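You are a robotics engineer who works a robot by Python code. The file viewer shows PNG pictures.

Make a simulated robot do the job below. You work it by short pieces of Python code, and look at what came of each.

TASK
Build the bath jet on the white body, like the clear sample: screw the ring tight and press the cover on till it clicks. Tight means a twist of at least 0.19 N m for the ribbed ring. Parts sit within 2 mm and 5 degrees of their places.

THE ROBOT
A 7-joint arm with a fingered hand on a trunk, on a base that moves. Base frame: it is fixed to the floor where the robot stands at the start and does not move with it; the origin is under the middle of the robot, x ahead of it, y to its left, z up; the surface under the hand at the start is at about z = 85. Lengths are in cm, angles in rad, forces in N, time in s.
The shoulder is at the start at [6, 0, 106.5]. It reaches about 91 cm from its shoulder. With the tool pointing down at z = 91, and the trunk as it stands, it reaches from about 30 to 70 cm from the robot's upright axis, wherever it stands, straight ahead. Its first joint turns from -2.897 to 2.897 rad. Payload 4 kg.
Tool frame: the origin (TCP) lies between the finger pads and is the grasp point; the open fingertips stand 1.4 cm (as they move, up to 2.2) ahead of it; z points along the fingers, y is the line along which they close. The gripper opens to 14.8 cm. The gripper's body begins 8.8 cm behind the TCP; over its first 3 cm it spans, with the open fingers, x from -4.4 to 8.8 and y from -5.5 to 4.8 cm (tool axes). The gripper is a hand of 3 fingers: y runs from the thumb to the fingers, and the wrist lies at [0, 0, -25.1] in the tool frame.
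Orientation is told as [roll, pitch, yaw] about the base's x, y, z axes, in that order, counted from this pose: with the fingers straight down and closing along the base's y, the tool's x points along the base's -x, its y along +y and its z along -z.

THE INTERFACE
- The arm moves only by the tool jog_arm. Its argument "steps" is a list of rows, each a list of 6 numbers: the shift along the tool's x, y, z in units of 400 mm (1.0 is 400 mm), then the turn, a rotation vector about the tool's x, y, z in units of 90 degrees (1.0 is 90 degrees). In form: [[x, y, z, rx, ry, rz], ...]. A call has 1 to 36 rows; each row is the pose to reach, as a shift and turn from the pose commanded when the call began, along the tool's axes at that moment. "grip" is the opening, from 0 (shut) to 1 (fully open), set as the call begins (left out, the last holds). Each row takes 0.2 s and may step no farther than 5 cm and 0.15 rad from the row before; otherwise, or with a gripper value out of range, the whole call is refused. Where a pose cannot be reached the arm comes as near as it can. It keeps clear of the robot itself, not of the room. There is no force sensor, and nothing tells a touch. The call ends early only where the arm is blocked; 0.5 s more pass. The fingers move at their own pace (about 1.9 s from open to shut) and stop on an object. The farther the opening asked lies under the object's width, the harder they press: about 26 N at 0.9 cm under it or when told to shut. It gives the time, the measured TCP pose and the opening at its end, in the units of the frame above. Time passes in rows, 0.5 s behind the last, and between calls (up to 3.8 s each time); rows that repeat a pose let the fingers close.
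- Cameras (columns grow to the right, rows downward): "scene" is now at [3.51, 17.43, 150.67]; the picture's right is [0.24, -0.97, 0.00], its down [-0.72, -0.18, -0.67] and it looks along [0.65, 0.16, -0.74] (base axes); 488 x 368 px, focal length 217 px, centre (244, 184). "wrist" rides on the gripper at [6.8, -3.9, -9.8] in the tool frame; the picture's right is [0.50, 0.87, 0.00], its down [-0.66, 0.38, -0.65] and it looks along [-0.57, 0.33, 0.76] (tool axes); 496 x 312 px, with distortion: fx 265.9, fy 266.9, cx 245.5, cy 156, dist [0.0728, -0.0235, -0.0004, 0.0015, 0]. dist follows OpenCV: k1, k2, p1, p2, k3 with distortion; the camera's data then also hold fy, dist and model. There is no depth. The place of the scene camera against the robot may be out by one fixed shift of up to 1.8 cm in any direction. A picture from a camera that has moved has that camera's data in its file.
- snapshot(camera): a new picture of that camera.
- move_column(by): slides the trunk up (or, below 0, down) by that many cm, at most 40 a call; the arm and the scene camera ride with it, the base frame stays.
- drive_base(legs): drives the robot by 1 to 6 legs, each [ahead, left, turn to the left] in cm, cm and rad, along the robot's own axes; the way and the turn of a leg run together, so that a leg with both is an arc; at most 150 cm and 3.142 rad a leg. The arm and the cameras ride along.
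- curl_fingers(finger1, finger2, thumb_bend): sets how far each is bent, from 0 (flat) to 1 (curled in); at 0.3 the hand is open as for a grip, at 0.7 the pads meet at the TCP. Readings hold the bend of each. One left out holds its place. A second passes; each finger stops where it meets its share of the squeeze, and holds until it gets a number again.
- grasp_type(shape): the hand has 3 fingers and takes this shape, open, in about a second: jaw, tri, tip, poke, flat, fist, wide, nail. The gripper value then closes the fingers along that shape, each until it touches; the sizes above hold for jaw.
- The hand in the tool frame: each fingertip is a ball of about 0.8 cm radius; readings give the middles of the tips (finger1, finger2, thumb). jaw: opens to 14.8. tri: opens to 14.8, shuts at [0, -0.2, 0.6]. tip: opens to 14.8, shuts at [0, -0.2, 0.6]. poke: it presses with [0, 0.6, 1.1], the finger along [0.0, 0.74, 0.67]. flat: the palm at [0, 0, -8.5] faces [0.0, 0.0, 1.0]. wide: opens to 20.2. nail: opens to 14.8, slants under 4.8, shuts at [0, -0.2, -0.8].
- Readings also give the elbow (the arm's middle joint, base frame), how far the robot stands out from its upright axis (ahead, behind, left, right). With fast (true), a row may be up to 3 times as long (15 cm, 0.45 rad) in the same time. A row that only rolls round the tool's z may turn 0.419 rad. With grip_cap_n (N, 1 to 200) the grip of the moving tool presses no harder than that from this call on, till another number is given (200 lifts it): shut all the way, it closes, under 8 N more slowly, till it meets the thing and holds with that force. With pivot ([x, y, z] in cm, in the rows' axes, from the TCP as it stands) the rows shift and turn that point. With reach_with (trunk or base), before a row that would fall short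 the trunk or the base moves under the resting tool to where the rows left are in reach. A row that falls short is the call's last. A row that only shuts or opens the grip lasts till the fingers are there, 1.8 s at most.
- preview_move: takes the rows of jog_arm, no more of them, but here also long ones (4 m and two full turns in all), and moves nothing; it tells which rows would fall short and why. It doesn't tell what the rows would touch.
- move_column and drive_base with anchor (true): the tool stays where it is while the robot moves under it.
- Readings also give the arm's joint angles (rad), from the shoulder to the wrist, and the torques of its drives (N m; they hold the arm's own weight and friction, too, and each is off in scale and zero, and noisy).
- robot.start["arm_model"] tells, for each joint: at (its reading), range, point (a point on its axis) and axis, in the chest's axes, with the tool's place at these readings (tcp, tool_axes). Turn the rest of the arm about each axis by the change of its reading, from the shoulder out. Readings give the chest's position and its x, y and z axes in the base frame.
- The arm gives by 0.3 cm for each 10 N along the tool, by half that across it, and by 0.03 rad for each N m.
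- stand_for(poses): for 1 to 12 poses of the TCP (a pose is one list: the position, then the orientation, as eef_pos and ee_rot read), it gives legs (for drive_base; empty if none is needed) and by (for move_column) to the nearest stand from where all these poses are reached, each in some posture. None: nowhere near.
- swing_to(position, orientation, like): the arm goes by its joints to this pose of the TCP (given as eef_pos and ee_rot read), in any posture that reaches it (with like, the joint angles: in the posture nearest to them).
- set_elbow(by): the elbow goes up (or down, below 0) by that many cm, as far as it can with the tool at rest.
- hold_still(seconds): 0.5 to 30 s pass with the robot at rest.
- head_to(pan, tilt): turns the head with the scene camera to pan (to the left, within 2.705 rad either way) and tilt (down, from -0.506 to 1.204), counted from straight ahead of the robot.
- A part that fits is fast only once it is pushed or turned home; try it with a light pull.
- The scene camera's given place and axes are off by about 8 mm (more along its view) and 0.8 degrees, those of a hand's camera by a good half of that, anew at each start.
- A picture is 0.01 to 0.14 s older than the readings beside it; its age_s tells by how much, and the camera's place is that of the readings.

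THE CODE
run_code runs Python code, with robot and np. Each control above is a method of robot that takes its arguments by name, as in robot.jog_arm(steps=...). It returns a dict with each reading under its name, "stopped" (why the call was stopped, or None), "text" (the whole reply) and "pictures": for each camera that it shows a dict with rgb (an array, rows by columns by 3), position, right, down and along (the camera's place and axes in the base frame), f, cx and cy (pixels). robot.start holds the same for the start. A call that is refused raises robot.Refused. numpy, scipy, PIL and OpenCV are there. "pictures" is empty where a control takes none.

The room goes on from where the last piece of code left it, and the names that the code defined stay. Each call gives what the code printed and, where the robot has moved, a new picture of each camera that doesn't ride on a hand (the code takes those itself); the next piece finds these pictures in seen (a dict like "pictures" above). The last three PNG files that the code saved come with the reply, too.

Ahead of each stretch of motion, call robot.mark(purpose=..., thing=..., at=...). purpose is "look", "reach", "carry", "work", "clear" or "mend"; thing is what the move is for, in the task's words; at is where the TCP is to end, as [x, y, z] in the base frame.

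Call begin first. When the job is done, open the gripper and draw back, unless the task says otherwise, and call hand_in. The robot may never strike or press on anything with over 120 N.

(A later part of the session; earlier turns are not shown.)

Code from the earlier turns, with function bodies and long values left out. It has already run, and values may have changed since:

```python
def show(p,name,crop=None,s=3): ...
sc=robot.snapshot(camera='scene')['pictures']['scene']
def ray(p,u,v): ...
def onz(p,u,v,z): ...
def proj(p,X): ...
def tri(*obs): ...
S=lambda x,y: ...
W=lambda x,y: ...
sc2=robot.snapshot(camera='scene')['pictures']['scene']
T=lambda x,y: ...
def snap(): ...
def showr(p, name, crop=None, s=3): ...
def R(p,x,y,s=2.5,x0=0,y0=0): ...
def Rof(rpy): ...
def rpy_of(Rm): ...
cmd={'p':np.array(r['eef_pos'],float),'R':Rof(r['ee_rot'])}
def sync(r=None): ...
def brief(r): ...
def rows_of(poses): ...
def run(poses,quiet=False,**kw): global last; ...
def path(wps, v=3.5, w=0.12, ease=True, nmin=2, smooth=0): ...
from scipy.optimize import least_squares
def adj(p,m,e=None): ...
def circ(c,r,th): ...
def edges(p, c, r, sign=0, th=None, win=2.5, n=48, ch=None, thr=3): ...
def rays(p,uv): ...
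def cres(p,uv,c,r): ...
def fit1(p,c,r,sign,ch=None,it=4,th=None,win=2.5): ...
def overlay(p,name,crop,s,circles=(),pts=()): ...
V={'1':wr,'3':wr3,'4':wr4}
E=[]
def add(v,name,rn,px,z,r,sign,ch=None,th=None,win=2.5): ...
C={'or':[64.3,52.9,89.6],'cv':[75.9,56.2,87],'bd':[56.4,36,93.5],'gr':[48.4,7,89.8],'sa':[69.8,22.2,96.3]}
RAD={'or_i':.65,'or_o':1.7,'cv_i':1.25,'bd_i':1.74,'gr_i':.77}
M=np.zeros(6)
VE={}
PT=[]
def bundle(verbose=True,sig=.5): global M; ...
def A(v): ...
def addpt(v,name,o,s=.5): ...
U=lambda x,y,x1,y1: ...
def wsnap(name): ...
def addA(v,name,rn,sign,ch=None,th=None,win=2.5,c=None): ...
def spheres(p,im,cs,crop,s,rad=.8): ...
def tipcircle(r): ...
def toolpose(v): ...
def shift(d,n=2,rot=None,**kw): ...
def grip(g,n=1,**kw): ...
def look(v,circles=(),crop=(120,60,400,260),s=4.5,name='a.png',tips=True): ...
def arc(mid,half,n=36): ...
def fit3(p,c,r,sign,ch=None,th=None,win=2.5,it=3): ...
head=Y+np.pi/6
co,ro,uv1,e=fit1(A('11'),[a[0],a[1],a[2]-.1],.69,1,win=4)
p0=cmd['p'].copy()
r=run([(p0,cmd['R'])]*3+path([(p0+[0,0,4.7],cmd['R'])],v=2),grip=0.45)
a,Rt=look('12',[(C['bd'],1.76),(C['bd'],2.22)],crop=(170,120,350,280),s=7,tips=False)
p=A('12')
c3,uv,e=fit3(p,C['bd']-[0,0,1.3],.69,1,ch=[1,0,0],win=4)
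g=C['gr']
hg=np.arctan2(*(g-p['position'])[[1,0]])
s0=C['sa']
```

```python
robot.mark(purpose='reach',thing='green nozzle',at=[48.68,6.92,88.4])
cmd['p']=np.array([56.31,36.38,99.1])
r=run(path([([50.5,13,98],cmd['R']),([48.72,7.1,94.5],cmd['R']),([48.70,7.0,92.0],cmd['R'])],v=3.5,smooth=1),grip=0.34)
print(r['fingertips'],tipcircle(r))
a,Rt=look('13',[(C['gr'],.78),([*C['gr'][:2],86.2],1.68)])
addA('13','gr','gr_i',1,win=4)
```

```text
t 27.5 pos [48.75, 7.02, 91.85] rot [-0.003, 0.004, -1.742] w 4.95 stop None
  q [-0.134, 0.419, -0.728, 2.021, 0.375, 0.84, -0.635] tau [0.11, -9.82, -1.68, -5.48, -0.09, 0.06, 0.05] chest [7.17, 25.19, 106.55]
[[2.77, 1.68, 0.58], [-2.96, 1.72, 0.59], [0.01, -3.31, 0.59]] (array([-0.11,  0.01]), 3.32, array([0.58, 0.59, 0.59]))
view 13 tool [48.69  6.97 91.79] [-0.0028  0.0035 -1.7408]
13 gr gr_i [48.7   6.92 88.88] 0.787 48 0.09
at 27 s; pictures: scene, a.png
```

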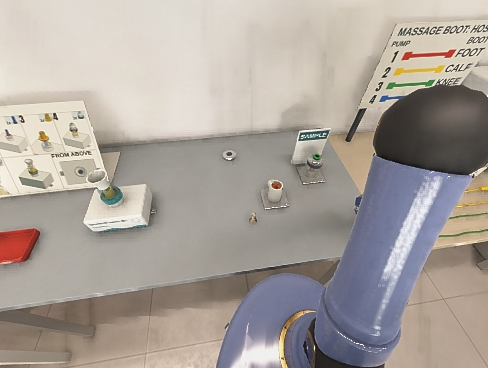

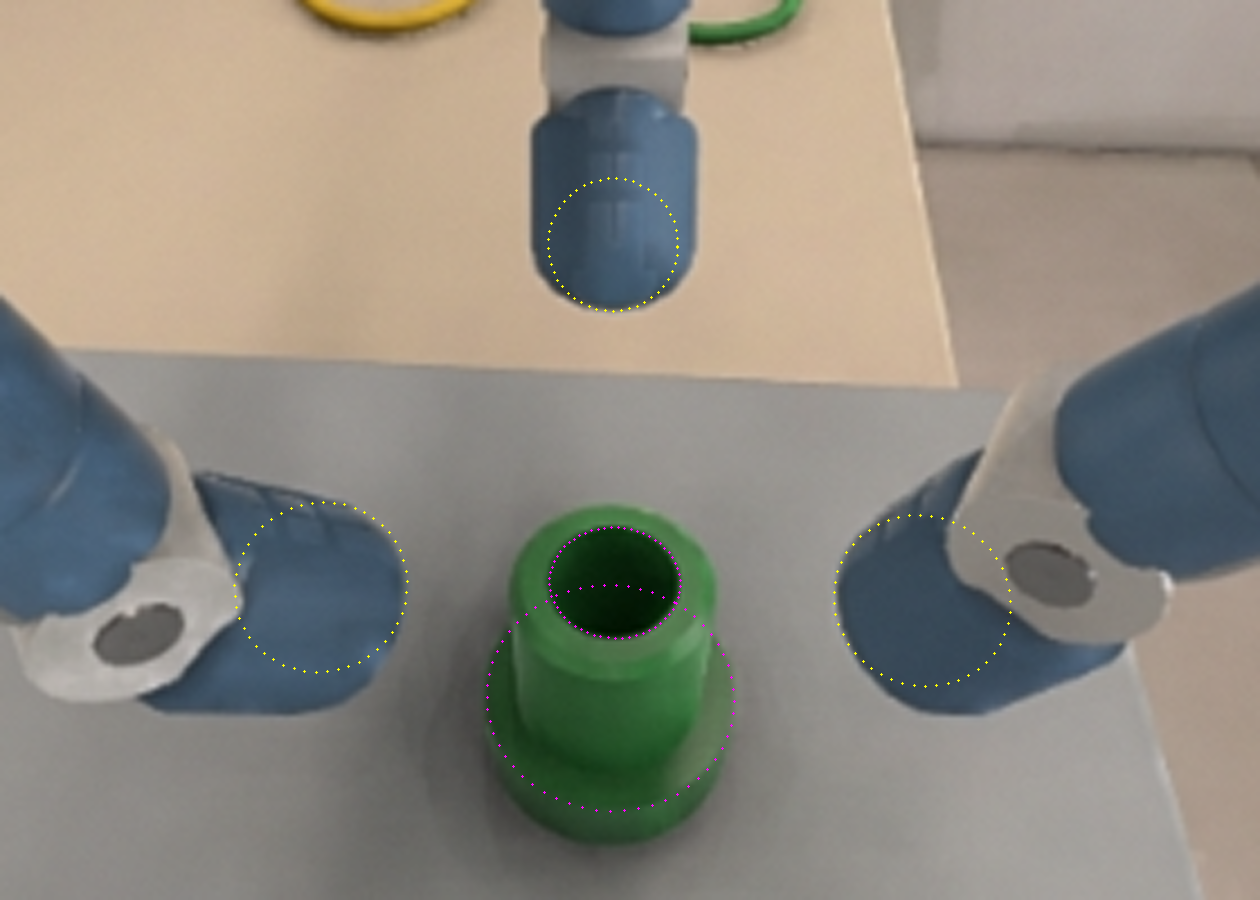

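```python
sc13=seen['scene']
p0=cmd['p'].copy()
r=run(path([(p0+[0,-.02,-3.35],cmd['R'])],v=1.5))
r=grip(0,grip_cap_n=10)
print(r['fingertips'],tipcircle(r))
a,Rt=look('14',[(C['gr'],.78),([*C['gr'][:2],86.2],1.68)])
```

```text
t 29.0 pos [48.67, 7.04, 88.56] rot [-0.002, 0.003, -1.745] w 4.95 stop None
  q [-0.087, 0.482, -0.674, 2.051, 0.438, 0.756, -0.684] tau [-0.07, -11.18, -1.61, -4.79, -0.05, -0.09, 0.03] chest [7.16, 25.18, 106.55]
t 31.0 pos [48.67, 7.04, 88.56] rot [-0.002, 0.003, -1.745] w 2.07 stop None
  q [-0.087, 0.482, -0.674, 2.051, 0.438, 0.756, -0.684] tau [0.23, -10.85, -1.53, -5.01, -0.05, -0.01, 0.02] chest [7.17, 25.17, 106.55]
[[1.5, 0.83, 0.63], [-1.53, 0.93, 0.59], [-0.09, -1.6, 0.57]] (array([-0.04,  0.1 ]), 1.7, array([0.63, 0.59, 0.57]))
view 14 tool [48.57  7.06 88.44] [-0.0037  0.0035 -1.7429]
at 31 s; pictures: scene, a.png
```

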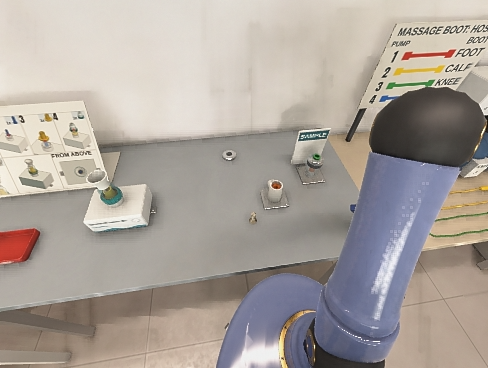

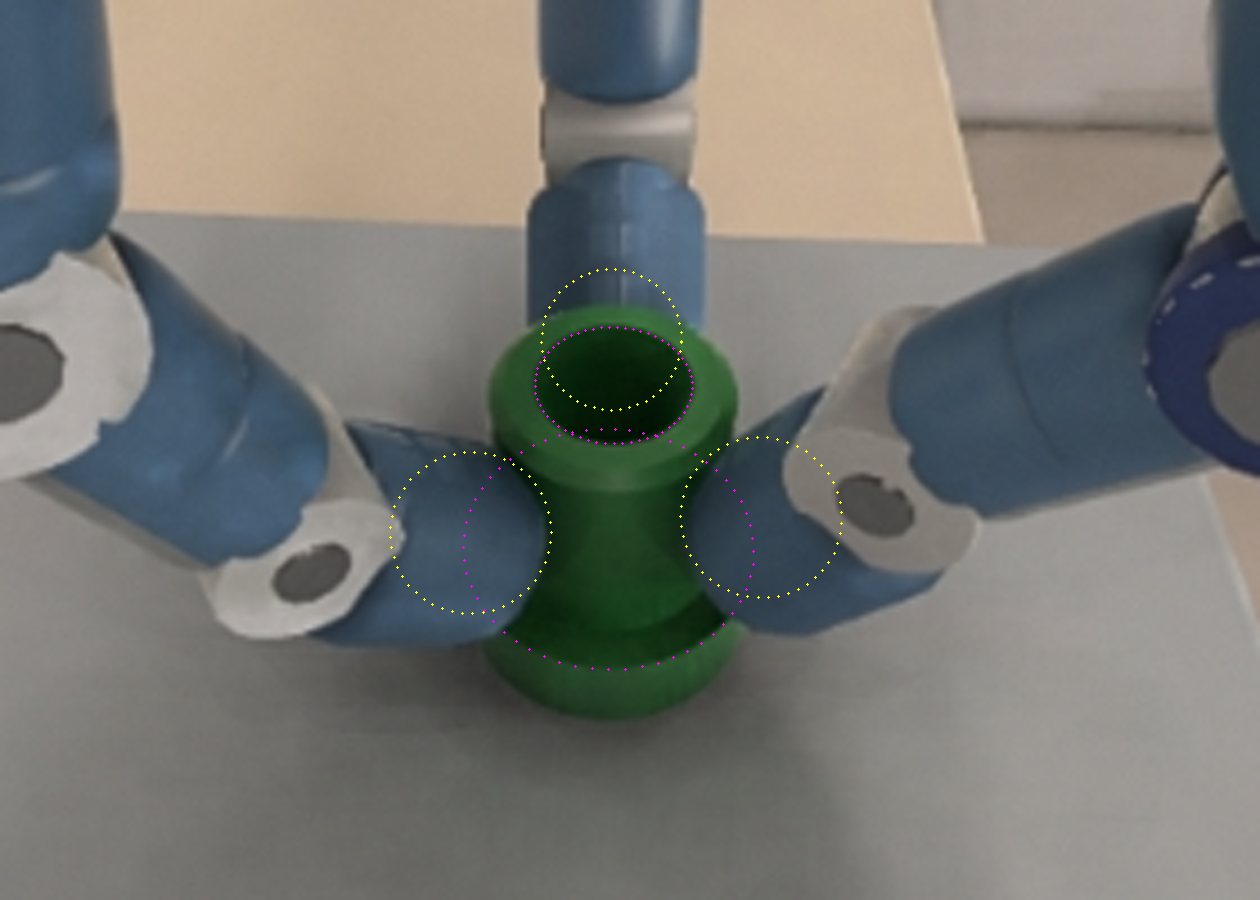

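```python
addA('14','gr','gr_i',1);bundle(0)
a,Rt=toolpose('14');a=a+VE['14'][:3];gin=Rt.T@(C['gr']-a);print('green top in tool',gin,C['gr'])
cmd['p']=np.array([48.63,7.03,88.5])
robot.mark(purpose='carry',thing='green nozzle',at=[56.38,36.36,95.0])
r=run(path([([48.8,7.6,93],cmd['R']),([51,16,98.5],cmd['R']),([56.1,35,98.8],cmd['R']),([56.38,36.33,96.9],cmd['R'])],v=3.5,smooth=1))
print(r['fingertips'],tipcircle(r))
a,Rt=look('15',[(C['bd'],1.75),(C['bd'],2.22)],crop=(170,100,350,260),s=7,tips=False)
cg,rg_,uv1,e=fit1(A('15'),a+Rt@gin,.785,1,win=4);print('green top',cg,rg_,e)
cb,rb,uv3,e=fit1(A('15'),cg-[0,0,3.88],1.6,-1,ch=[-1,2,-1],th=arc(head+np.pi,1.0),win=4);print('green base',cb,rb,e)
```

```text
14 gr gr_i [48.68  6.91 88.88] 0.792 48 0.11
green top in tool [-0.12342182  0.13351582 -0.43400983] [48.6862098   6.91432752 88.87004114]
t 34.1 pos [56.43, 36.29, 97.01] rot [-0.002, 0.001, -1.745] w 2.0 stop None
  q [-0.744, 0.435, -0.628, 1.77, 0.295, 1.035, 0.18] tau [0.51, -11.93, -1.15, -5.92, 0.04, -0.11, -0.02] chest [7.17, 25.17, 106.48]
[[1.5, 0.83, 0.63], [-1.63, 0.8, 0.64], [-0.09, -1.6, 0.57]] (array([-0.06,  0.11]), 1.71, array([0.63, 0.64, 0.57]))
view 15 tool [56.6  36.27 96.97] [-1.900e-03  1.200e-03 -1.743e+00]
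green top [56.74305705 36.11339348 97.40763452] 0.7943333382490927 0.09992205956650924
green base [56.7464341  36.06069486 93.52763452] 1.7217111736857362 0.08790401055131249
at 34 s; pictures: scene, a.png
```

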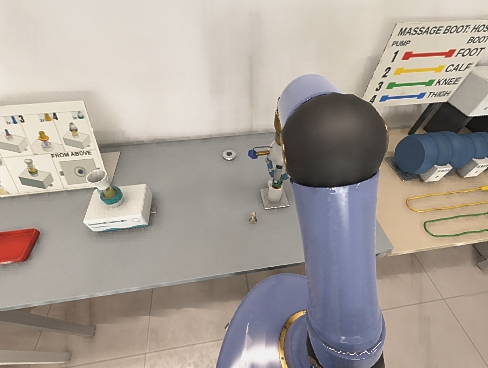

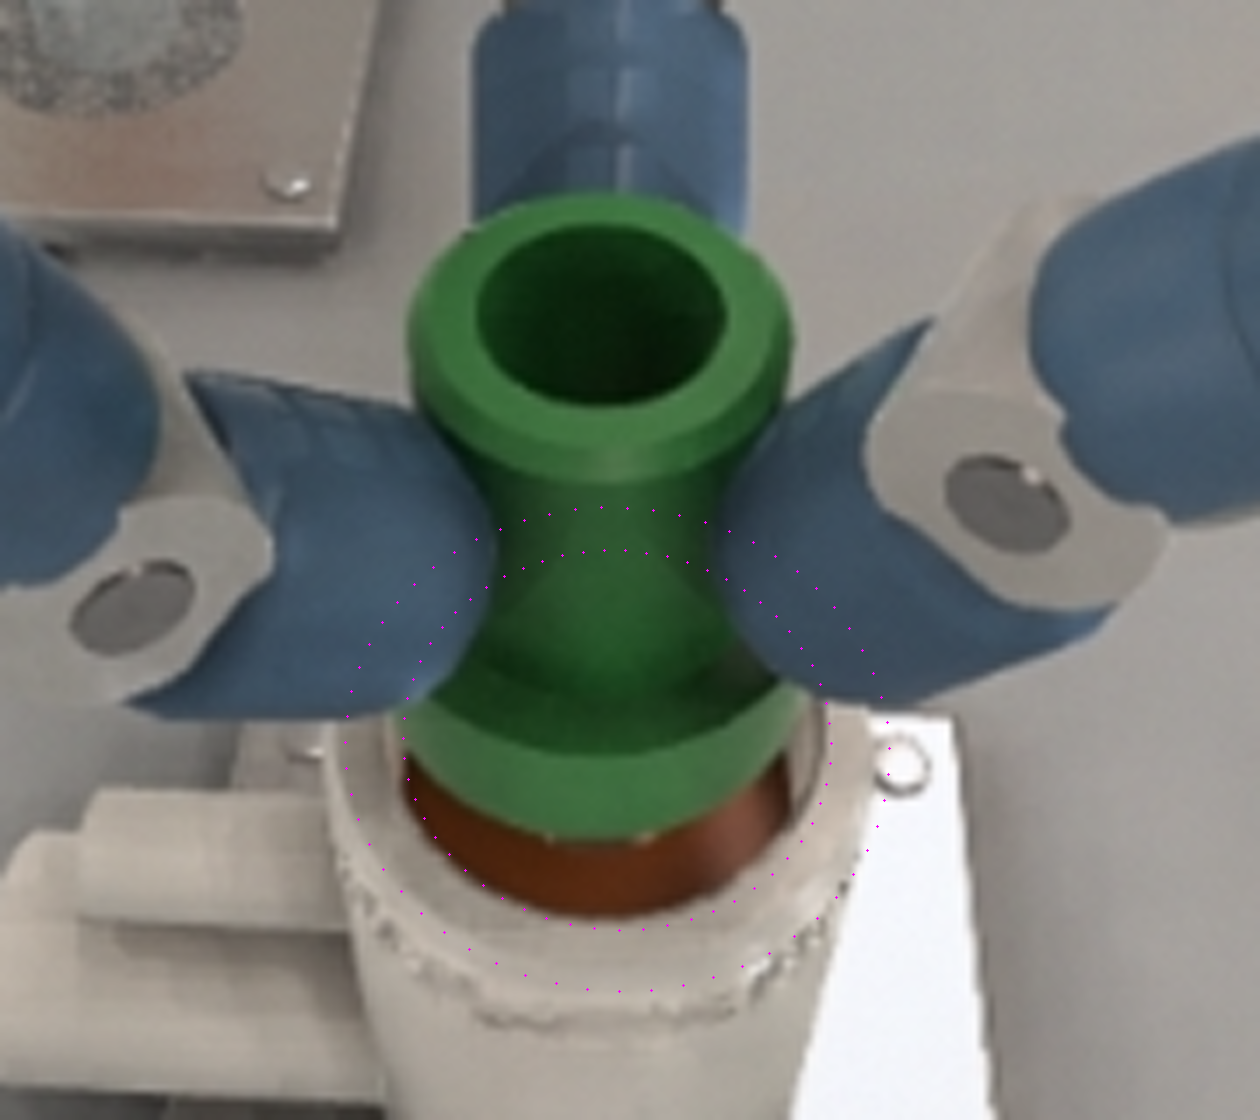

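```python
def fit2(p,c,r,sign,ch=None,th=None,win=3,it=3):
    c=np.array(c,float)
    for i in range(it):
        uv=edges(p,c,r,sign,ch=ch,th=th,win=win if i<it-1 else 1.5)
        s=least_squares(lambda x:cres(p,uv,[x[0],x[1],c[2]],r),c[:2],loss='soft_l1',f_scale=.3);c[:2]=s.x
    return c,uv,np.sqrt(np.mean(s.fun**2))
for v in ('12','15'):
    cc,uv,e=fit2(A(v),C['bd'],1.745,1,ch=[0,.5,.5],th=arc(head+np.pi,1.0),win=4);print(v,cc,len(uv),e)
print(C['bd'])
print('screw',onz(*R(A('15'),902,766,7,170,100),C['scFR'][2])-C['scFR'],onz(*R(A('15'),289,184,7,170,100),C['ssFL'][2])-C['ssFL'])
for v,cc in (('14',C['gr']),('15',cg)):
    print(v,fit2(A(v),cc-[0,0,3.88],1.68,-1,ch=[-1,2,-1],th=arc(head+np.pi,.9))[0]-cc, fit2(A(v),cc-[0,0,2.7],1.68,1,ch=[0,1,0],th=arc(head+np.pi,.7))[0]-cc)
```

```text
12 [56.4454465  36.25208035 92.70075827] 36 0.13129447935178715
15 [56.5979512  36.23613801 92.70075827] 36 0.2763428062063819
[56.44618407 36.25858237 92.70075827]
screw [ 0.10865453 -0.04170216  0.        ] [ 0.21745917 -0.09801321  0.        ]
14 [-0.00571882 -0.02007825 -3.88      ] [ 0.00358453 -0.01951644 -2.7       ]
15 [-0.01117804 -0.00802726 -3.88      ] [-1.73185579e-03 -2.23620080e-02 -2.70000000e+00]
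at 34 s; pictures: none, as the robot has not moved
```

```python
p0=cmd['p'].copy();d=np.array([-.11,.11,0])
r=run(path([(p0+d+[0,0,-.4],cmd['R']),(p0+d+[0,0,-2.05],cmd['R'])],v=.5))
print(r['fingertips'],tipcircle(r))
a,Rt=look('16',[(C['bd'],1.75),(C['bd'],2.22)],crop=(170,100,350,260),s=7,tips=False)
print(fit1(A('16'),a+Rt@gin,.785,1,win=4)[:2])
```

```text
t 35.8 pos [56.26, 36.52, 95.09] rot [0.0, 0.003, -1.745] w 2.0 stop None
  q [-0.735, 0.457, -0.611, 1.803, 0.314, 0.979, 0.168] tau [0.21, -10.73, -0.88, -5.07, 0.02, 0.05, 0.01] chest [7.15, 25.17, 106.48]
[[1.5, 0.83, 0.63], [-1.54, 0.96, 0.5], [0.03, -1.63, 0.48]] (array([-0.05,  0.09]), 1.72, array([0.63, 0.5 , 0.48]))
view 16 tool [56.43 36.51 95.  ] [-0.0023  0.003  -1.7441]
(array([56.60750679, 36.33181316, 95.43395601]), np.float64(0.7976118070678008))
at 36 s; pictures: scene, a.png
```

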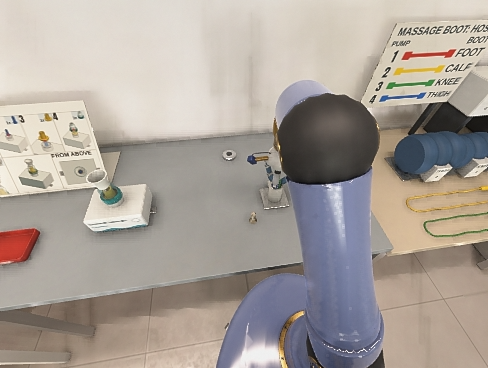

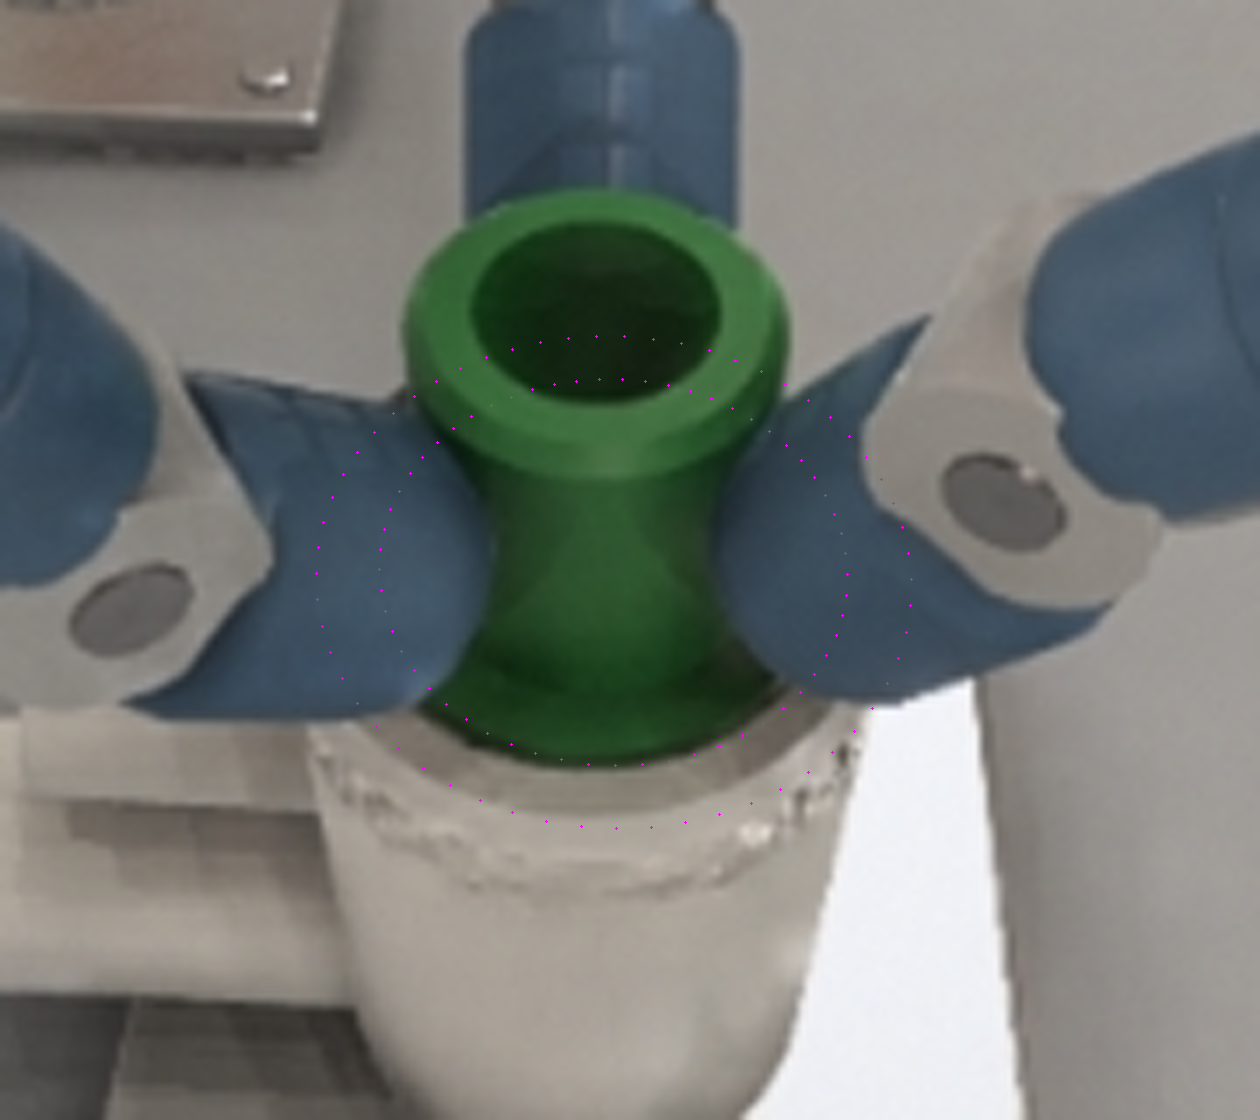

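```python
robot.mark(purpose='clear',thing='green nozzle',at=[56.4,36.5,101])
p0=cmd['p'].copy()
r=run([(p0,cmd['R'])]*3+path([(p0+[0,0,6],cmd['R'])],v=2.5),grip=0.54)
print(r['fingertips'],tipcircle(r))
a,Rt=look('17',[(C['bd'],1.75),(C['bd']+[0,0,2.72],.79)],crop=(0,0,496,312),s=2.5,tips=False)
UA=lambda x,y,x1,y1:(A('1'),x1-x/8-.5,y1-y/8-.5)
TL=tri(UA(303,30,210,275),R(A('4'),437,98,9,175,0));BL=tri(UA(168,640,210,275),R(A('4'),522,1078,9,175,0),R(A('3'),252,612,9,400,120))
print(TL,BL);TR=onz(*UA(888,84,210,275),TL[0][2]);print(TR)
nv=np.array([.957,.290,0]);lv=np.array([-.290,.957,0])
for k,x in dict(TL=TL[0],BL=BL[0],TR=TR,ring=C['rg'],cover=C['cv'],body=C['bd'],sample=C['sa']).items(): print(k,round(x@nv,2),round(x@lv,2),round(x[2],2))
for x,y in [(350,126),(170,400)]: X=onz(*R(A('4'),x,y),85);print('back edge',X@nv,X@lv)
for x,y in [(350,126),(1080,146)]: X=onz(*R(A('4'),x,y),85);print('right edge',X@nv,X@lv)
show(sc13,'b.png',(200,220,380,340),6)
```

```text
t 39.0 pos [56.25, 36.37, 101.11] rot [0.0, 0.003, -1.745] w 7.93 stop None
  q [-0.754, 0.377, -0.632, 1.714, 0.246, 1.133, 0.223] tau [0.14, -10.65, -1.06, -6.65, 0.0, 0.04, 0.01] chest [7.15, 25.2, 106.39]
[[4.1, 2.43, 0.64], [-4.11, 2.39, 0.56], [0.04, -4.9, 0.57]] (array([ 0.01, -0.09]), 4.81, array([0.64, 0.56, 0.57]))
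view 17 tool [ 56.25  36.44 100.98] [-0.0022  0.0035 -1.7431]
(array([ 74.91,  30.33, 101.91]), [0.03, 0.03]) (array([74.63, 30.3 , 85.12]), [0.09, 0.09, 0.15])
[ 78.52491289  19.09253428 101.91      ]
TL 80.48 7.3 101.91
BL 80.21 7.35 85.12
TR 80.69 -4.5 101.91
ring 86.51 0.2 86.45
cover 88.99 32.17 86.13
body 64.53 18.33 92.7
sample 73.64 1.35 95.5
back edge 102.35648341527919 -13.79612614811001
back edge 102.62152513469594 17.285468794196067
right edge 102.35648341527919 -13.79612614811001
right edge 40.20458263183756 -13.890373685135227
at 39 s; pictures: scene, a.png, b.png
```

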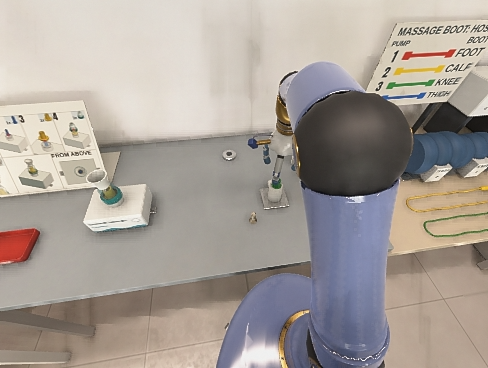

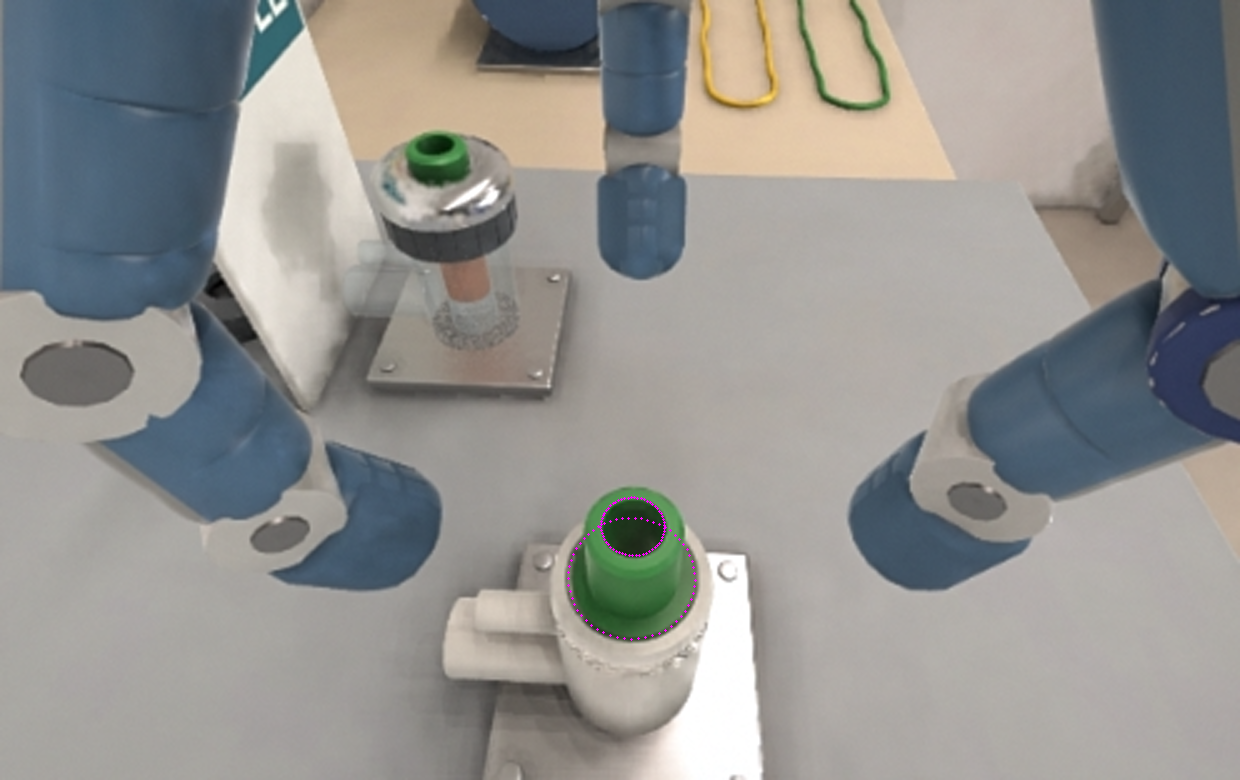

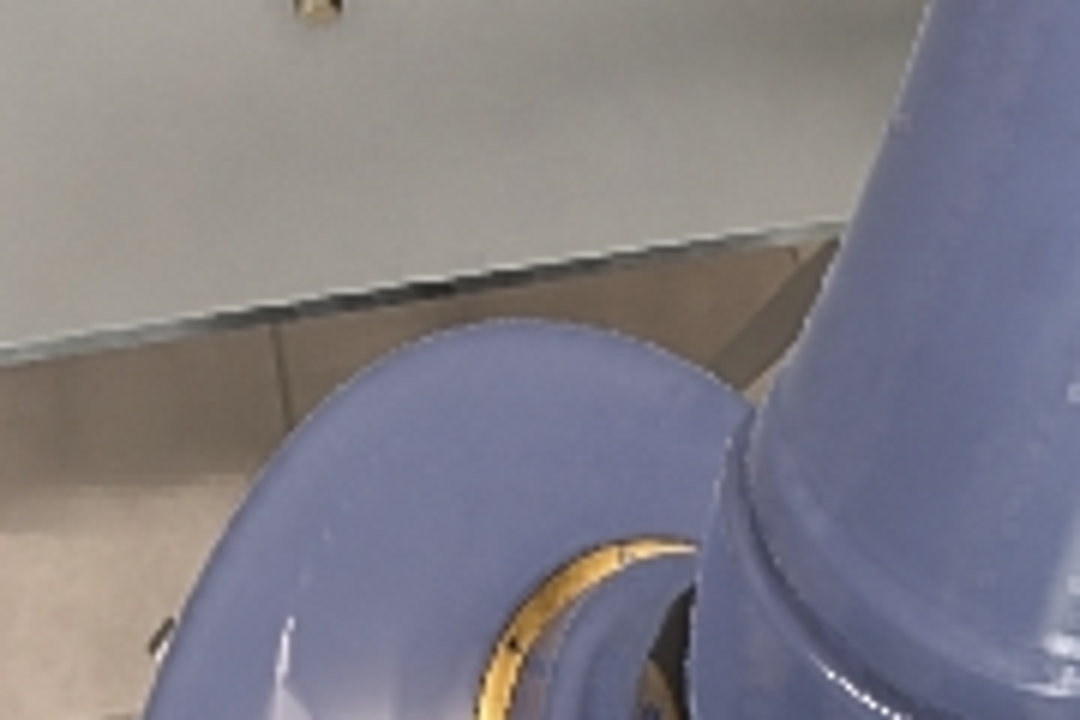

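```python
def sil(p,cols,v0,v1):
    im=p['rgb'].astype(float);g=im[...,2]-im[...,0];out=[]
    for u in cols:
        col=g[v0:v1,u];k=np.argmax(col>14)
        if k>0: out.append((u,v0+k-1+(14-col[k-1])/(col[k]-col[k-1])))
    return np.array(out)
for nm,p,ch,cols,v0,v1 in [('sc',sc,[-.05,-.03,106.45],range(235,345),270,367),('sc2',sc2,[-.05,-.03,106.45],range(190,378),250,367),('sc13',sc13,[7.17,25.19,106.55],range(225,322),262,367)]:
    uv=sil(p,cols,v0,v1);d=rays(p,uv)
    for ang in (0,.29,.6):
        u=np.array([np.cos(ang),np.sin(ang),0]);sl=(d@u)/(-d[:,2]);k=np.argsort(sl)[-3]
        o=(p['position']-ch)@u
        print(nm,ang,uv[k].round(0),[round(o+sl[k]*(p['position'][2]-z),2) for z in (100,90,85,80,70,50,30)])
Q=lambda x,y:(sc13,200+x/6-.5,220+y/6-.5)
for x,y in [(0,350),(430,282),(830,222)]: X=onz(*Q(x,y),85);print('edge',X@nv)
for z in (84,87,90,93):
    print(z,[round(float(np.linalg.norm(onz(*Q(x,y),z)[:2]-[13.17,25.19])),2) for x,y in [(476,715),(490,650),(530,590),(610,545),(690,541)]])
```

```text
sc 0 [307. 299.] [np.float64(19.02), np.float64(22.07), np.float64(23.59), np.float64(25.12), np.float64(28.17), np.float64(34.27), np.float64(40.37)]
sc 0.29 [293. 297.] [np.float64(20.96), np.float64(23.44), np.float64(24.68), np.float64(25.92), np.float64(28.4), np.float64(33.36), np.float64(38.31)]
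sc 0.6 [276. 301.] [np.float64(22.02), np.float64(23.84), np.float64(24.75), np.float64(25.66), np.float64(27.48), np.float64(31.12), np.float64(34.76)]
sc2 0 [348. 275.] [np.float64(17.56), np.float64(21.38), np.float64(23.29), np.float64(25.2), np.float64(29.02), np.float64(36.66), np.float64(44.3)]
sc2 0.29 [339. 269.] [np.float64(19.72), np.float64(22.74), np.float64(24.26), np.float64(25.77), np.float64(28.79), np.float64(34.84), np.float64(40.89)]
sc2 0.6 [326. 263.] [np.float64(21.1), np.float64(23.19), np.float64(24.23), np.float64(25.27), np.float64(27.35), np.float64(31.52), np.float64(35.68)]
sc13 0 [295. 274.] [np.float64(18.97), np.float64(22.11), np.float64(23.68), np.float64(25.25), np.float64(28.39), np.float64(34.67), np.float64(40.94)]
sc13 0.29 [281. 274.] [np.float64(20.82), np.float64(23.41), np.float64(24.71), np.float64(26.01), np.float64(28.6), np.float64(33.79), np.float64(38.97)]
sc13 0.6 [267. 278.] [np.float64(21.83), np.float64(23.79), np.float64(24.77), np.float64(25.75), np.float64(27.72), np.float64(31.64), np.float64(35.57)]
edge 41.134749888044226
edge 41.3274011080642
edge 41.36006635088488
84 [8.65, 9.02, 9.22, 9.39, 9.65]
87 [8.96, 9.23, 9.24, 9.11, 9.07]
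90 [9.29, 9.45, 9.32, 8.89, 8.56]
93 [9.62, 9.7, 9.43, 8.74, 8.13]
at 39 s; pictures: none, as the robot has not moved
```

```python
robot.mark(purpose='reach',thing='ribbed ring',at=[65,36.4,101])
r=robot.move_column(by=-10,anchor=True);last=r;print(r['text'])
```

```text
time: 41.0
eef_pos: [56.26, 36.39, 101.16]
ee_rot: [0.0, 0.003, -1.745]
gripper_width: 7.93
shape: jaw
bend: [0.49, 0.48, 0.49]
fingertips: [[4.1, 2.43, 0.64], [-4.11, 2.39, 0.56], [0.04, -4.9, 0.57]]
joint angles: [-0.773, 0.311, -0.672, 1.487, 0.197, 1.412, 0.267]
joint torques: [0.4, -9.86, -0.71, -6.47, 0.05, -0.1, -0.02]
elbow: [24.29, 32.72, 127.91]
trunk travel left (down, up): [-40.0, 19.0]
robot x, y, heading: [7.23, 25.01, -0.001]
stands out: [54.9, 33.1, 33.7, 32.0]
chest position: [7.21, 25.19, 96.63]
chest axes: [[1.0, 0.0001, 0.0], [-0.0001, 1.0, -0.0001], [0.0, 0.0001, 1.0]]
head pan, tilt: [0.152, 0.901]
at 41 s; pictures: scene
```

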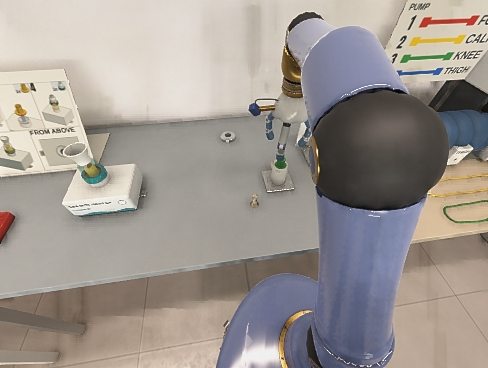

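```python
r=robot.drive_base(legs=[[8.6,0,0]]);last=r;print(r['text'])
sync()
a,Rt=look('18',[(C['rg'],1.25),(C['sa'],.79),(C['bd']+[0,0,2.72],.79)],crop=(0,0,496,312),s=2.5,tips=False)
for yaw in (-2.324,1.865):
    ps=path([([80,33,105],[0,0,yaw]),([83,25.4,105],[0,0,yaw]),([82.9,25.3,86.6],[0,0,yaw])],w=.14)
    print(len(ps));print(robot.preview_move(steps=rows_of(ps[-36:]))['text'])
```

```text
time: 42.5
eef_pos: [64.99, 36.46, 101.0]
ee_rot: [0.0, 0.003, -1.745]
gripper_width: 7.93
shape: jaw
bend: [0.49, 0.48, 0.49]
fingertips: [[4.1, 2.43, 0.64], [-4.11, 2.39, 0.56], [0.04, -4.9, 0.57]]
joint angles: [-0.773, 0.311, -0.67, 1.489, 0.197, 1.41, 0.267]
joint torques: [0.26, -10.34, -0.8, -6.76, 0.0, 0.01, 0.0]
elbow: [32.58, 32.45, 127.65]
trunk travel left (down, up): [-40.1, 18.9]
robot x, y, heading: [15.84, 24.84, -0.001]
stands out: [54.9, 35.2, 33.7, 32.1]
chest position: [15.86, 25.1, 96.53]
chest axes: [[1.0, 0.0, -0.0003], [0.0, 1.0, -0.0001], [0.0003, 0.0001, 1.0]]
head pan, tilt: [0.152, 0.901]
view 18 tool [ 64.94  36.63 100.91] [-0.0036  0.0038 -1.7438]
15
would fall short: row 6, 7, 8, 9, 10 (row 6: joint 6 at its end (1 is at the shoulder); short by 1.3 cm and 0.035 rad; another posture of the arm reaches the last pose; with reach_with the robot looks for a place from which the rows are in reach)
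fingertips at the last pose, as now bent (base frame): [[87.4, 26.7, 86.0], [81.8, 20.7, 86.0], [79.4, 28.6, 86.0]]
29
would fall short: row 20, 21, 22, 23, 24 (row 20: joint 6 at its end (1 is at the shoulder); short by 1.0 cm and 0.14 rad; another posture of the arm reaches the last pose; with reach_with the robot looks for a place from which the rows are in reach)
fingertips at the last pose, as now bent (base frame): [[81.8, 20.7, 86.0], [79.4, 28.6, 86.0], [87.5, 26.7, 86.0]]
at 43 s; pictures: scene, a.png
```

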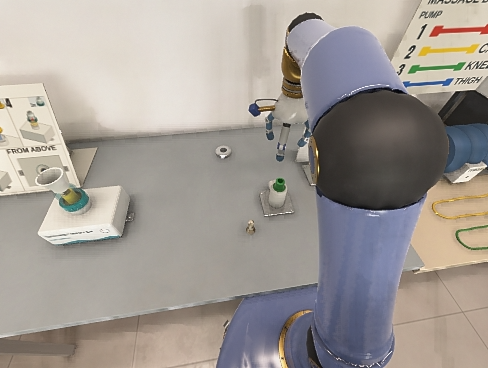

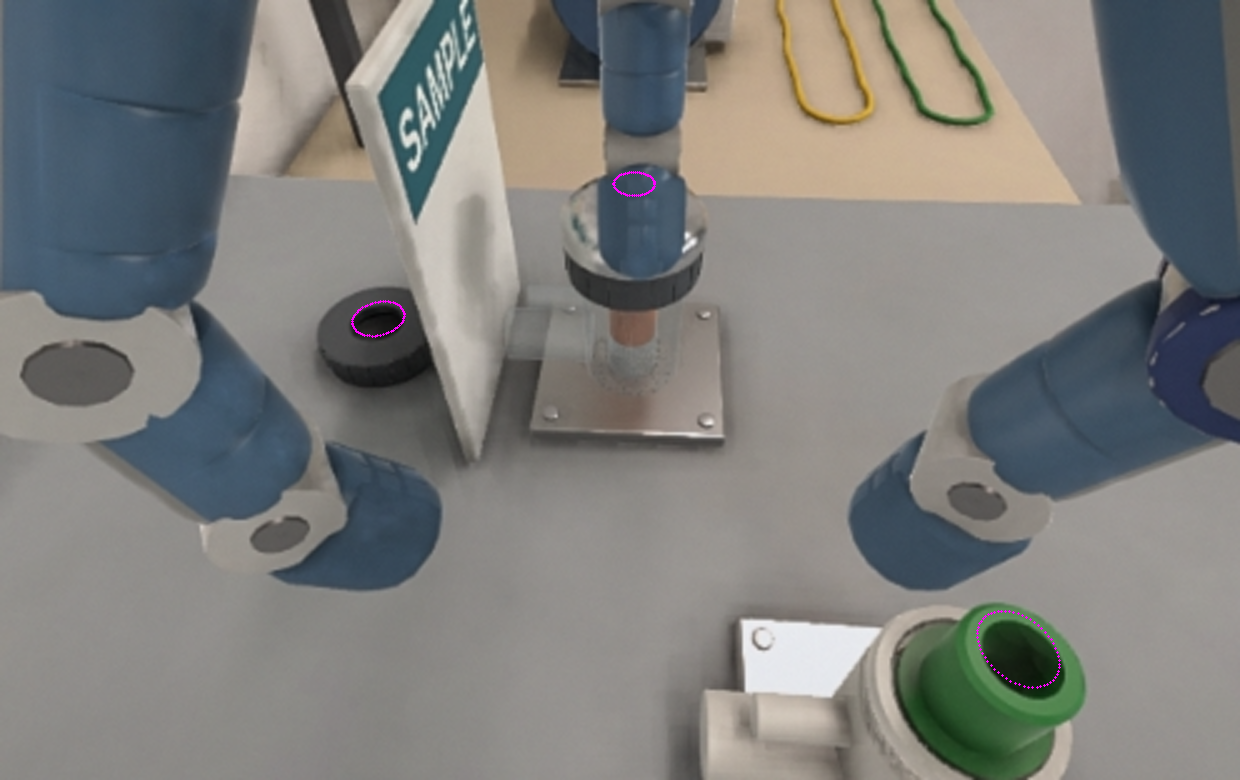

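```python
def intool(p,v,x,y,plane_n,off,s=2.5):
    a,Rt=toolpose(v);o,d=ray(*R(adj(V[v],M),x,y,s));o=Rt.T@(o-a);d=Rt.T@d
    t=(off-o@plane_n)/(d@plane_n);X=o+t*d;return X
pn=np.array([.5,-.866,0]);rad=np.array([.866,.5,0])
for x,y in [(77,372),(200,372),(280,535),(203,540),(440,520),(400,588)]:
    X=intool(None,'18',x,y,pn,1.0);print((x,y),'radius',round(X@rad,2),'z',round(X[2],2))
addA('18','rg','rg_i',1,win=3)
addpt('18','ssFL',R(V['18'],706,421));addpt('18','ssBL',R(V['18'],550,413));addpt('18','ssFR',R(V['18'],704,314));addpt('18','scFR',R(V['18'],763,638))
C['gt']=C['bd']+[0,0,2.72];addA('17','gt','gr_i',1);addA('18','gt','gr_i',1,win=3)
addpt('17','ssFL',R(V['17'],535,373));addpt('17','ssBL',R(V['17'],390,366));addpt('17','ssFR',R(V['17'],554,277));addpt('17','scFR',R(V['17'],727,570))
bundle(1)
NL=lambda n,l,z:n*nv+l*lv+np.array([0,0,z])
print('ring',C['rg']@nv,C['rg']@lv, 'card top',tri(UA(303,30,210,275),R(A('4'),437,98,9,175,0),R(A('18'),352,86)),'card back bottom',onz(*R(A('18'),468,460),85)@nv,onz(*R(A('18'),347,85),101.9)@nv)
YR=-2.324
ps=path([(NL(80,19.5,96),[0,0,-2.1]),(NL(87.8,19,91.5),[0,0,YR]),(NL(87.8,12,90.5),[0,0,YR])],v=3,smooth=1)
print(len(ps),robot.preview_move(steps=rows_of(ps+[(NL(87.8,6,90.5),Rof([0,0,YR])),(NL(87.3,0,90),Rof([0,0,YR])),(NL(86.6,0,86.6),Rof([0,0,YR]))]))['text'])
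```

```text
(77, 372) radius 6.32 z -4.77
(200, 372) radius 5.56 z -4.36
(280, 535) radius 5.9 z -1.53
(203, 540) radius 6.54 z -2.03
(440, 520) radius 4.11 z -0.32
(400, 588) radius 5.03 z 0.98
18 rg rg_i [82.65 25.58 86.45] 1.268 48 0.11
17 gt gr_i [56.4  36.29 95.42] 0.792 48 0.1
18 gt gr_i [56.36 36.45 95.42] 0.794 48 0.11
cost 372.7 M [ 3.392e-01 -4.816e-01  4.633e-01  3.600e-03  2.000e-04 -6.300e-03] sd [0.0647 0.0621 0.0595 0.0015 0.0018 0.0017]
  bd [56.47 36.23 92.67] [0.06 0.06 0.07]
  cv [75.86 56.57 86.08] [0.1  0.08 0.13]
  gr [48.7   6.9  88.85] [0.06 0.07 0.1 ]
  gt [56.34 36.54 95.81] [0.07 0.08 0.13]
  or [64.3  53.24 88.65] [0.07 0.07 0.09]
  rg [82.58 25.52 86.56] [0.12 0.15 0.14]
  sa [70.11 22.64 95.47] [0.07 0.07 0.08]
  scBL [58.84 40.68 85.75] [0.06 0.07 0.09]
  scFL [51.95 38.58 85.8 ] [0.07 0.08 0.12]
  scFR [54.13 31.55 85.48] [0.06 0.09 0.16]
  ssBL [72.43 27.09 85.63] [0.1  0.11 0.14]
  ssBR [74.5  20.23 85.7 ] [0.13 0.15 0.17]
  ssFL [65.45 25.12 85.8 ] [0.07 0.1  0.12]
  ssFR [67.55 18.24 85.82] [0.08 0.12 0.13]
  {'bd_i': np.float64(1.743), 'bd_o': np.float64(2.24), 'cv_i': np.float64(1.289), 'gr_i': np.float64(0.787), 'or_i': np.float64(0.69), 'or_o': np.float64(1.716), 'rg_i': np.float64(1.259)}
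ring 86.42657024424838 0.48017976087974956 card top (array([ 74.98,  30.35, 101.88]), [0.02, 0.08, 0.08]) card back bottom 80.62665521436277 80.77835528460467
11 every row is in reach
fingertips at the last pose, as now bent (base frame): [[87.4, 26.5, 86.0], [81.8, 20.5, 86.0], [79.4, 28.4, 86.0]]
at 43 s; pictures: scene
```

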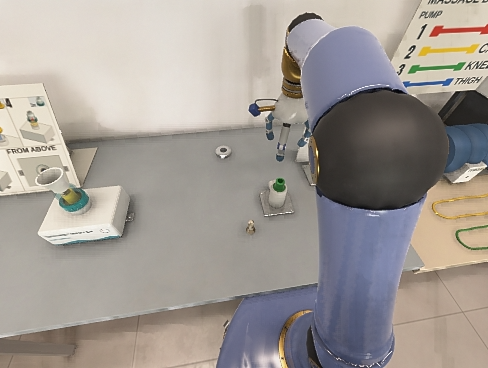

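```python
PT[:]=[e for e in PT if not(e[0]=='18' and e[1]=='scFR')]
bundle(1)
robot.mark(purpose='reach',thing='ribbed ring',at=[82.65,25.4,86.6])
r=run(ps)
a,Rt=look('19',[(C['rg'],1.26),(C['rg'],2.9),([*C['rg'][:2],85],2.9)],crop=(0,0,496,312),s=2.5,tips=False)
print(a@nv,a@lv,r['elbow'])
```

```text
cost 43.5 M [ 0.3126 -0.4988  0.4482  0.0027  0.0016 -0.0061] sd [0.0643 0.062  0.0593 0.0015 0.0018 0.0017]
  bd [56.45 36.27 92.7 ] [0.05 0.06 0.07]
  cv [75.81 56.61 86.15] [0.1  0.08 0.13]
  gr [48.7   6.92 88.86] [0.06 0.07 0.1 ]
  gt [56.38 36.38 95.51] [0.06 0.08 0.12]
  or [64.28 53.28 88.7 ] [0.07 0.07 0.09]
  rg [82.61 25.52 86.58] [0.12 0.14 0.14]
  sa [70.1  22.67 95.5 ] [0.07 0.07 0.08]
  scBL [58.84 40.71 85.78] [0.06 0.07 0.09]
  scFL [51.95 38.63 85.83] [0.07 0.08 0.12]
  scFR [54.07 31.77 85.85] [0.06 0.08 0.14]
  ssBL [72.46 27.09 85.63] [0.1  0.11 0.14]
  ssBR [74.5  20.27 85.74] [0.13 0.15 0.16]
  ssFL [65.49 25.1  85.79] [0.07 0.1  0.12]
  ssFR [67.59 18.24 85.83] [0.08 0.12 0.12]
  {'bd_i': np.float64(1.741), 'bd_o': np.float64(2.239), 'cv_i': np.float64(1.287), 'gr_i': np.float64(0.791), 'or_i': np.float64(0.688), 'or_o': np.float64(1.712), 'rg_i': np.float64(1.258)}
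t 45.2 pos [80.54, 36.85, 90.48] rot [-0.001, -0.002, -2.32] w 7.93 stop None
  q [-0.457, 0.897, -0.623, 0.881, 0.475, 1.48, 0.738] tau [-0.17, -18.26, -2.15, -5.9, -0.09, -0.12, 0.05] chest [15.81, 25.1, 96.53]
view 19 tool [80.49 36.91 90.37] [-4.00e-04 -9.00e-04 -2.32e+00]
87.73190281166339 11.977747297853073 [48.05, 35.79, 115.25]
at 45 s; pictures: scene, a.png
```

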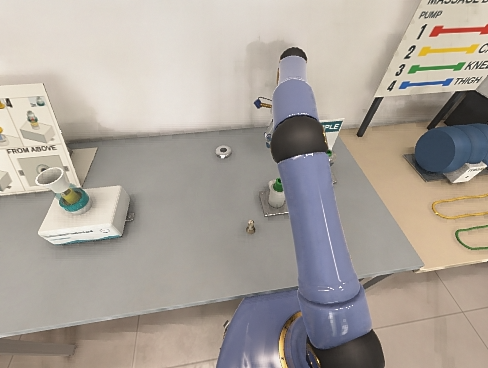

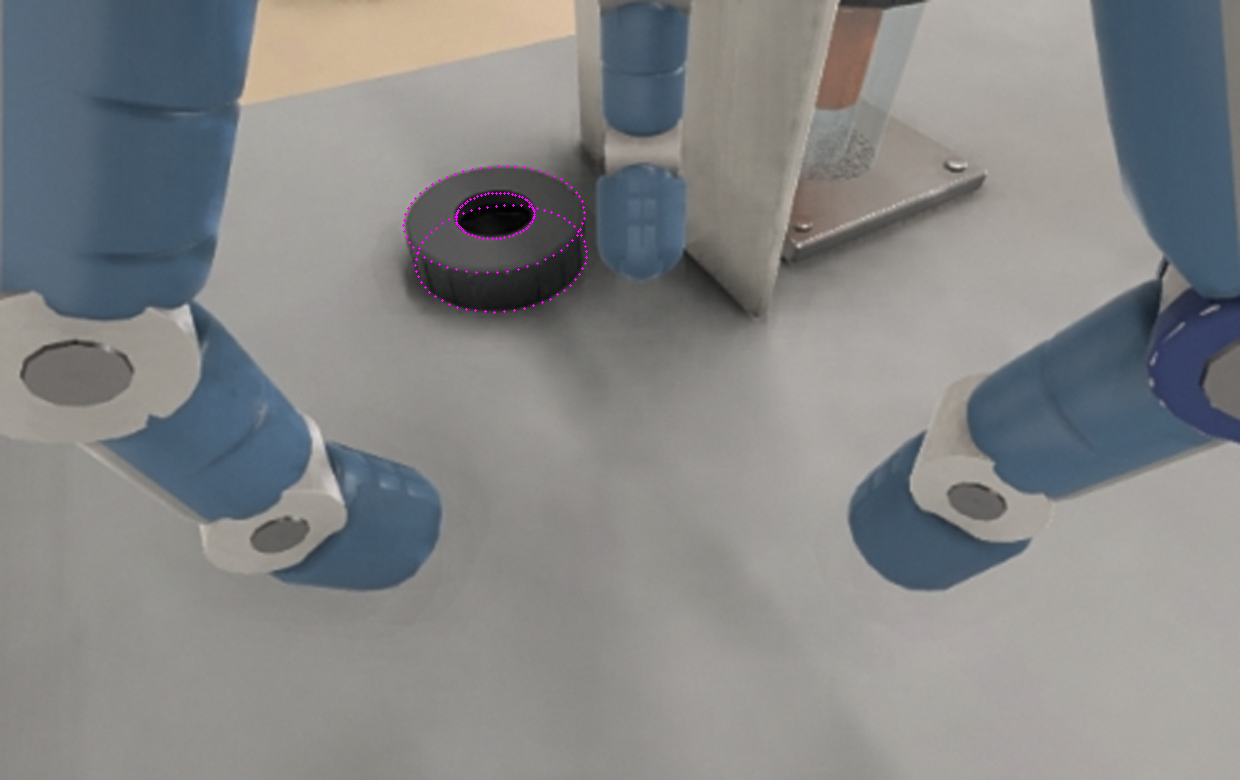

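```python
addA('19','rg','rg_i',1,win=3);bundle(0);print(C['rg'],C['rg']@nv,C['rg']@lv)
cmd['p']=(a+np.array(last['eef_pos']))/2
lr=C['rg']@lv
r=run(path([(NL(87.4,3,89.8),[0,0,YR]),(NL(86.8,lr,88.8),[0,0,YR])],v=2.2,smooth=1))
a,Rt=look('20',[(C['rg'],1.26),(C['rg'],2.9),([*C['rg'][:2],85],2.9)],crop=(0,0,496,312),s=2.5,tips=True)
print(a@nv,a@lv,r['elbow'])
c20,_=addA('20','rg','rg_i',1,win=4);print('ring-tool',c20-a)
```

```text
19 rg rg_i [82.62 25.38 86.58] 1.286 48 0.1
[82.60034424 25.50734887 86.60982269] 86.44566061276562 0.45643303494165177
t 47.2 pos [82.89, 25.62, 88.93] rot [-0.001, -0.002, -2.32] w 7.93 stop None
  q [-0.255, 0.962, -0.649, 0.815, 0.518, 1.489, 0.548] tau [-0.3, -18.1, -1.91, -6.24, -0.08, -0.11, 0.06] chest [15.72, 25.22, 96.65]
view 20 tool [82.75 25.58 88.79] [ 1.0000e-04  1.6000e-03 -2.3209e+00]
86.61417820275837 0.4848942526255812 [50.5, 30.56, 113.03]
20 rg rg_i [82.5  25.4  86.61] 1.294 47 0.24
ring-tool [-0.25677094 -0.18662667 -2.17977925]
at 47 s; pictures: scene, a.png
```

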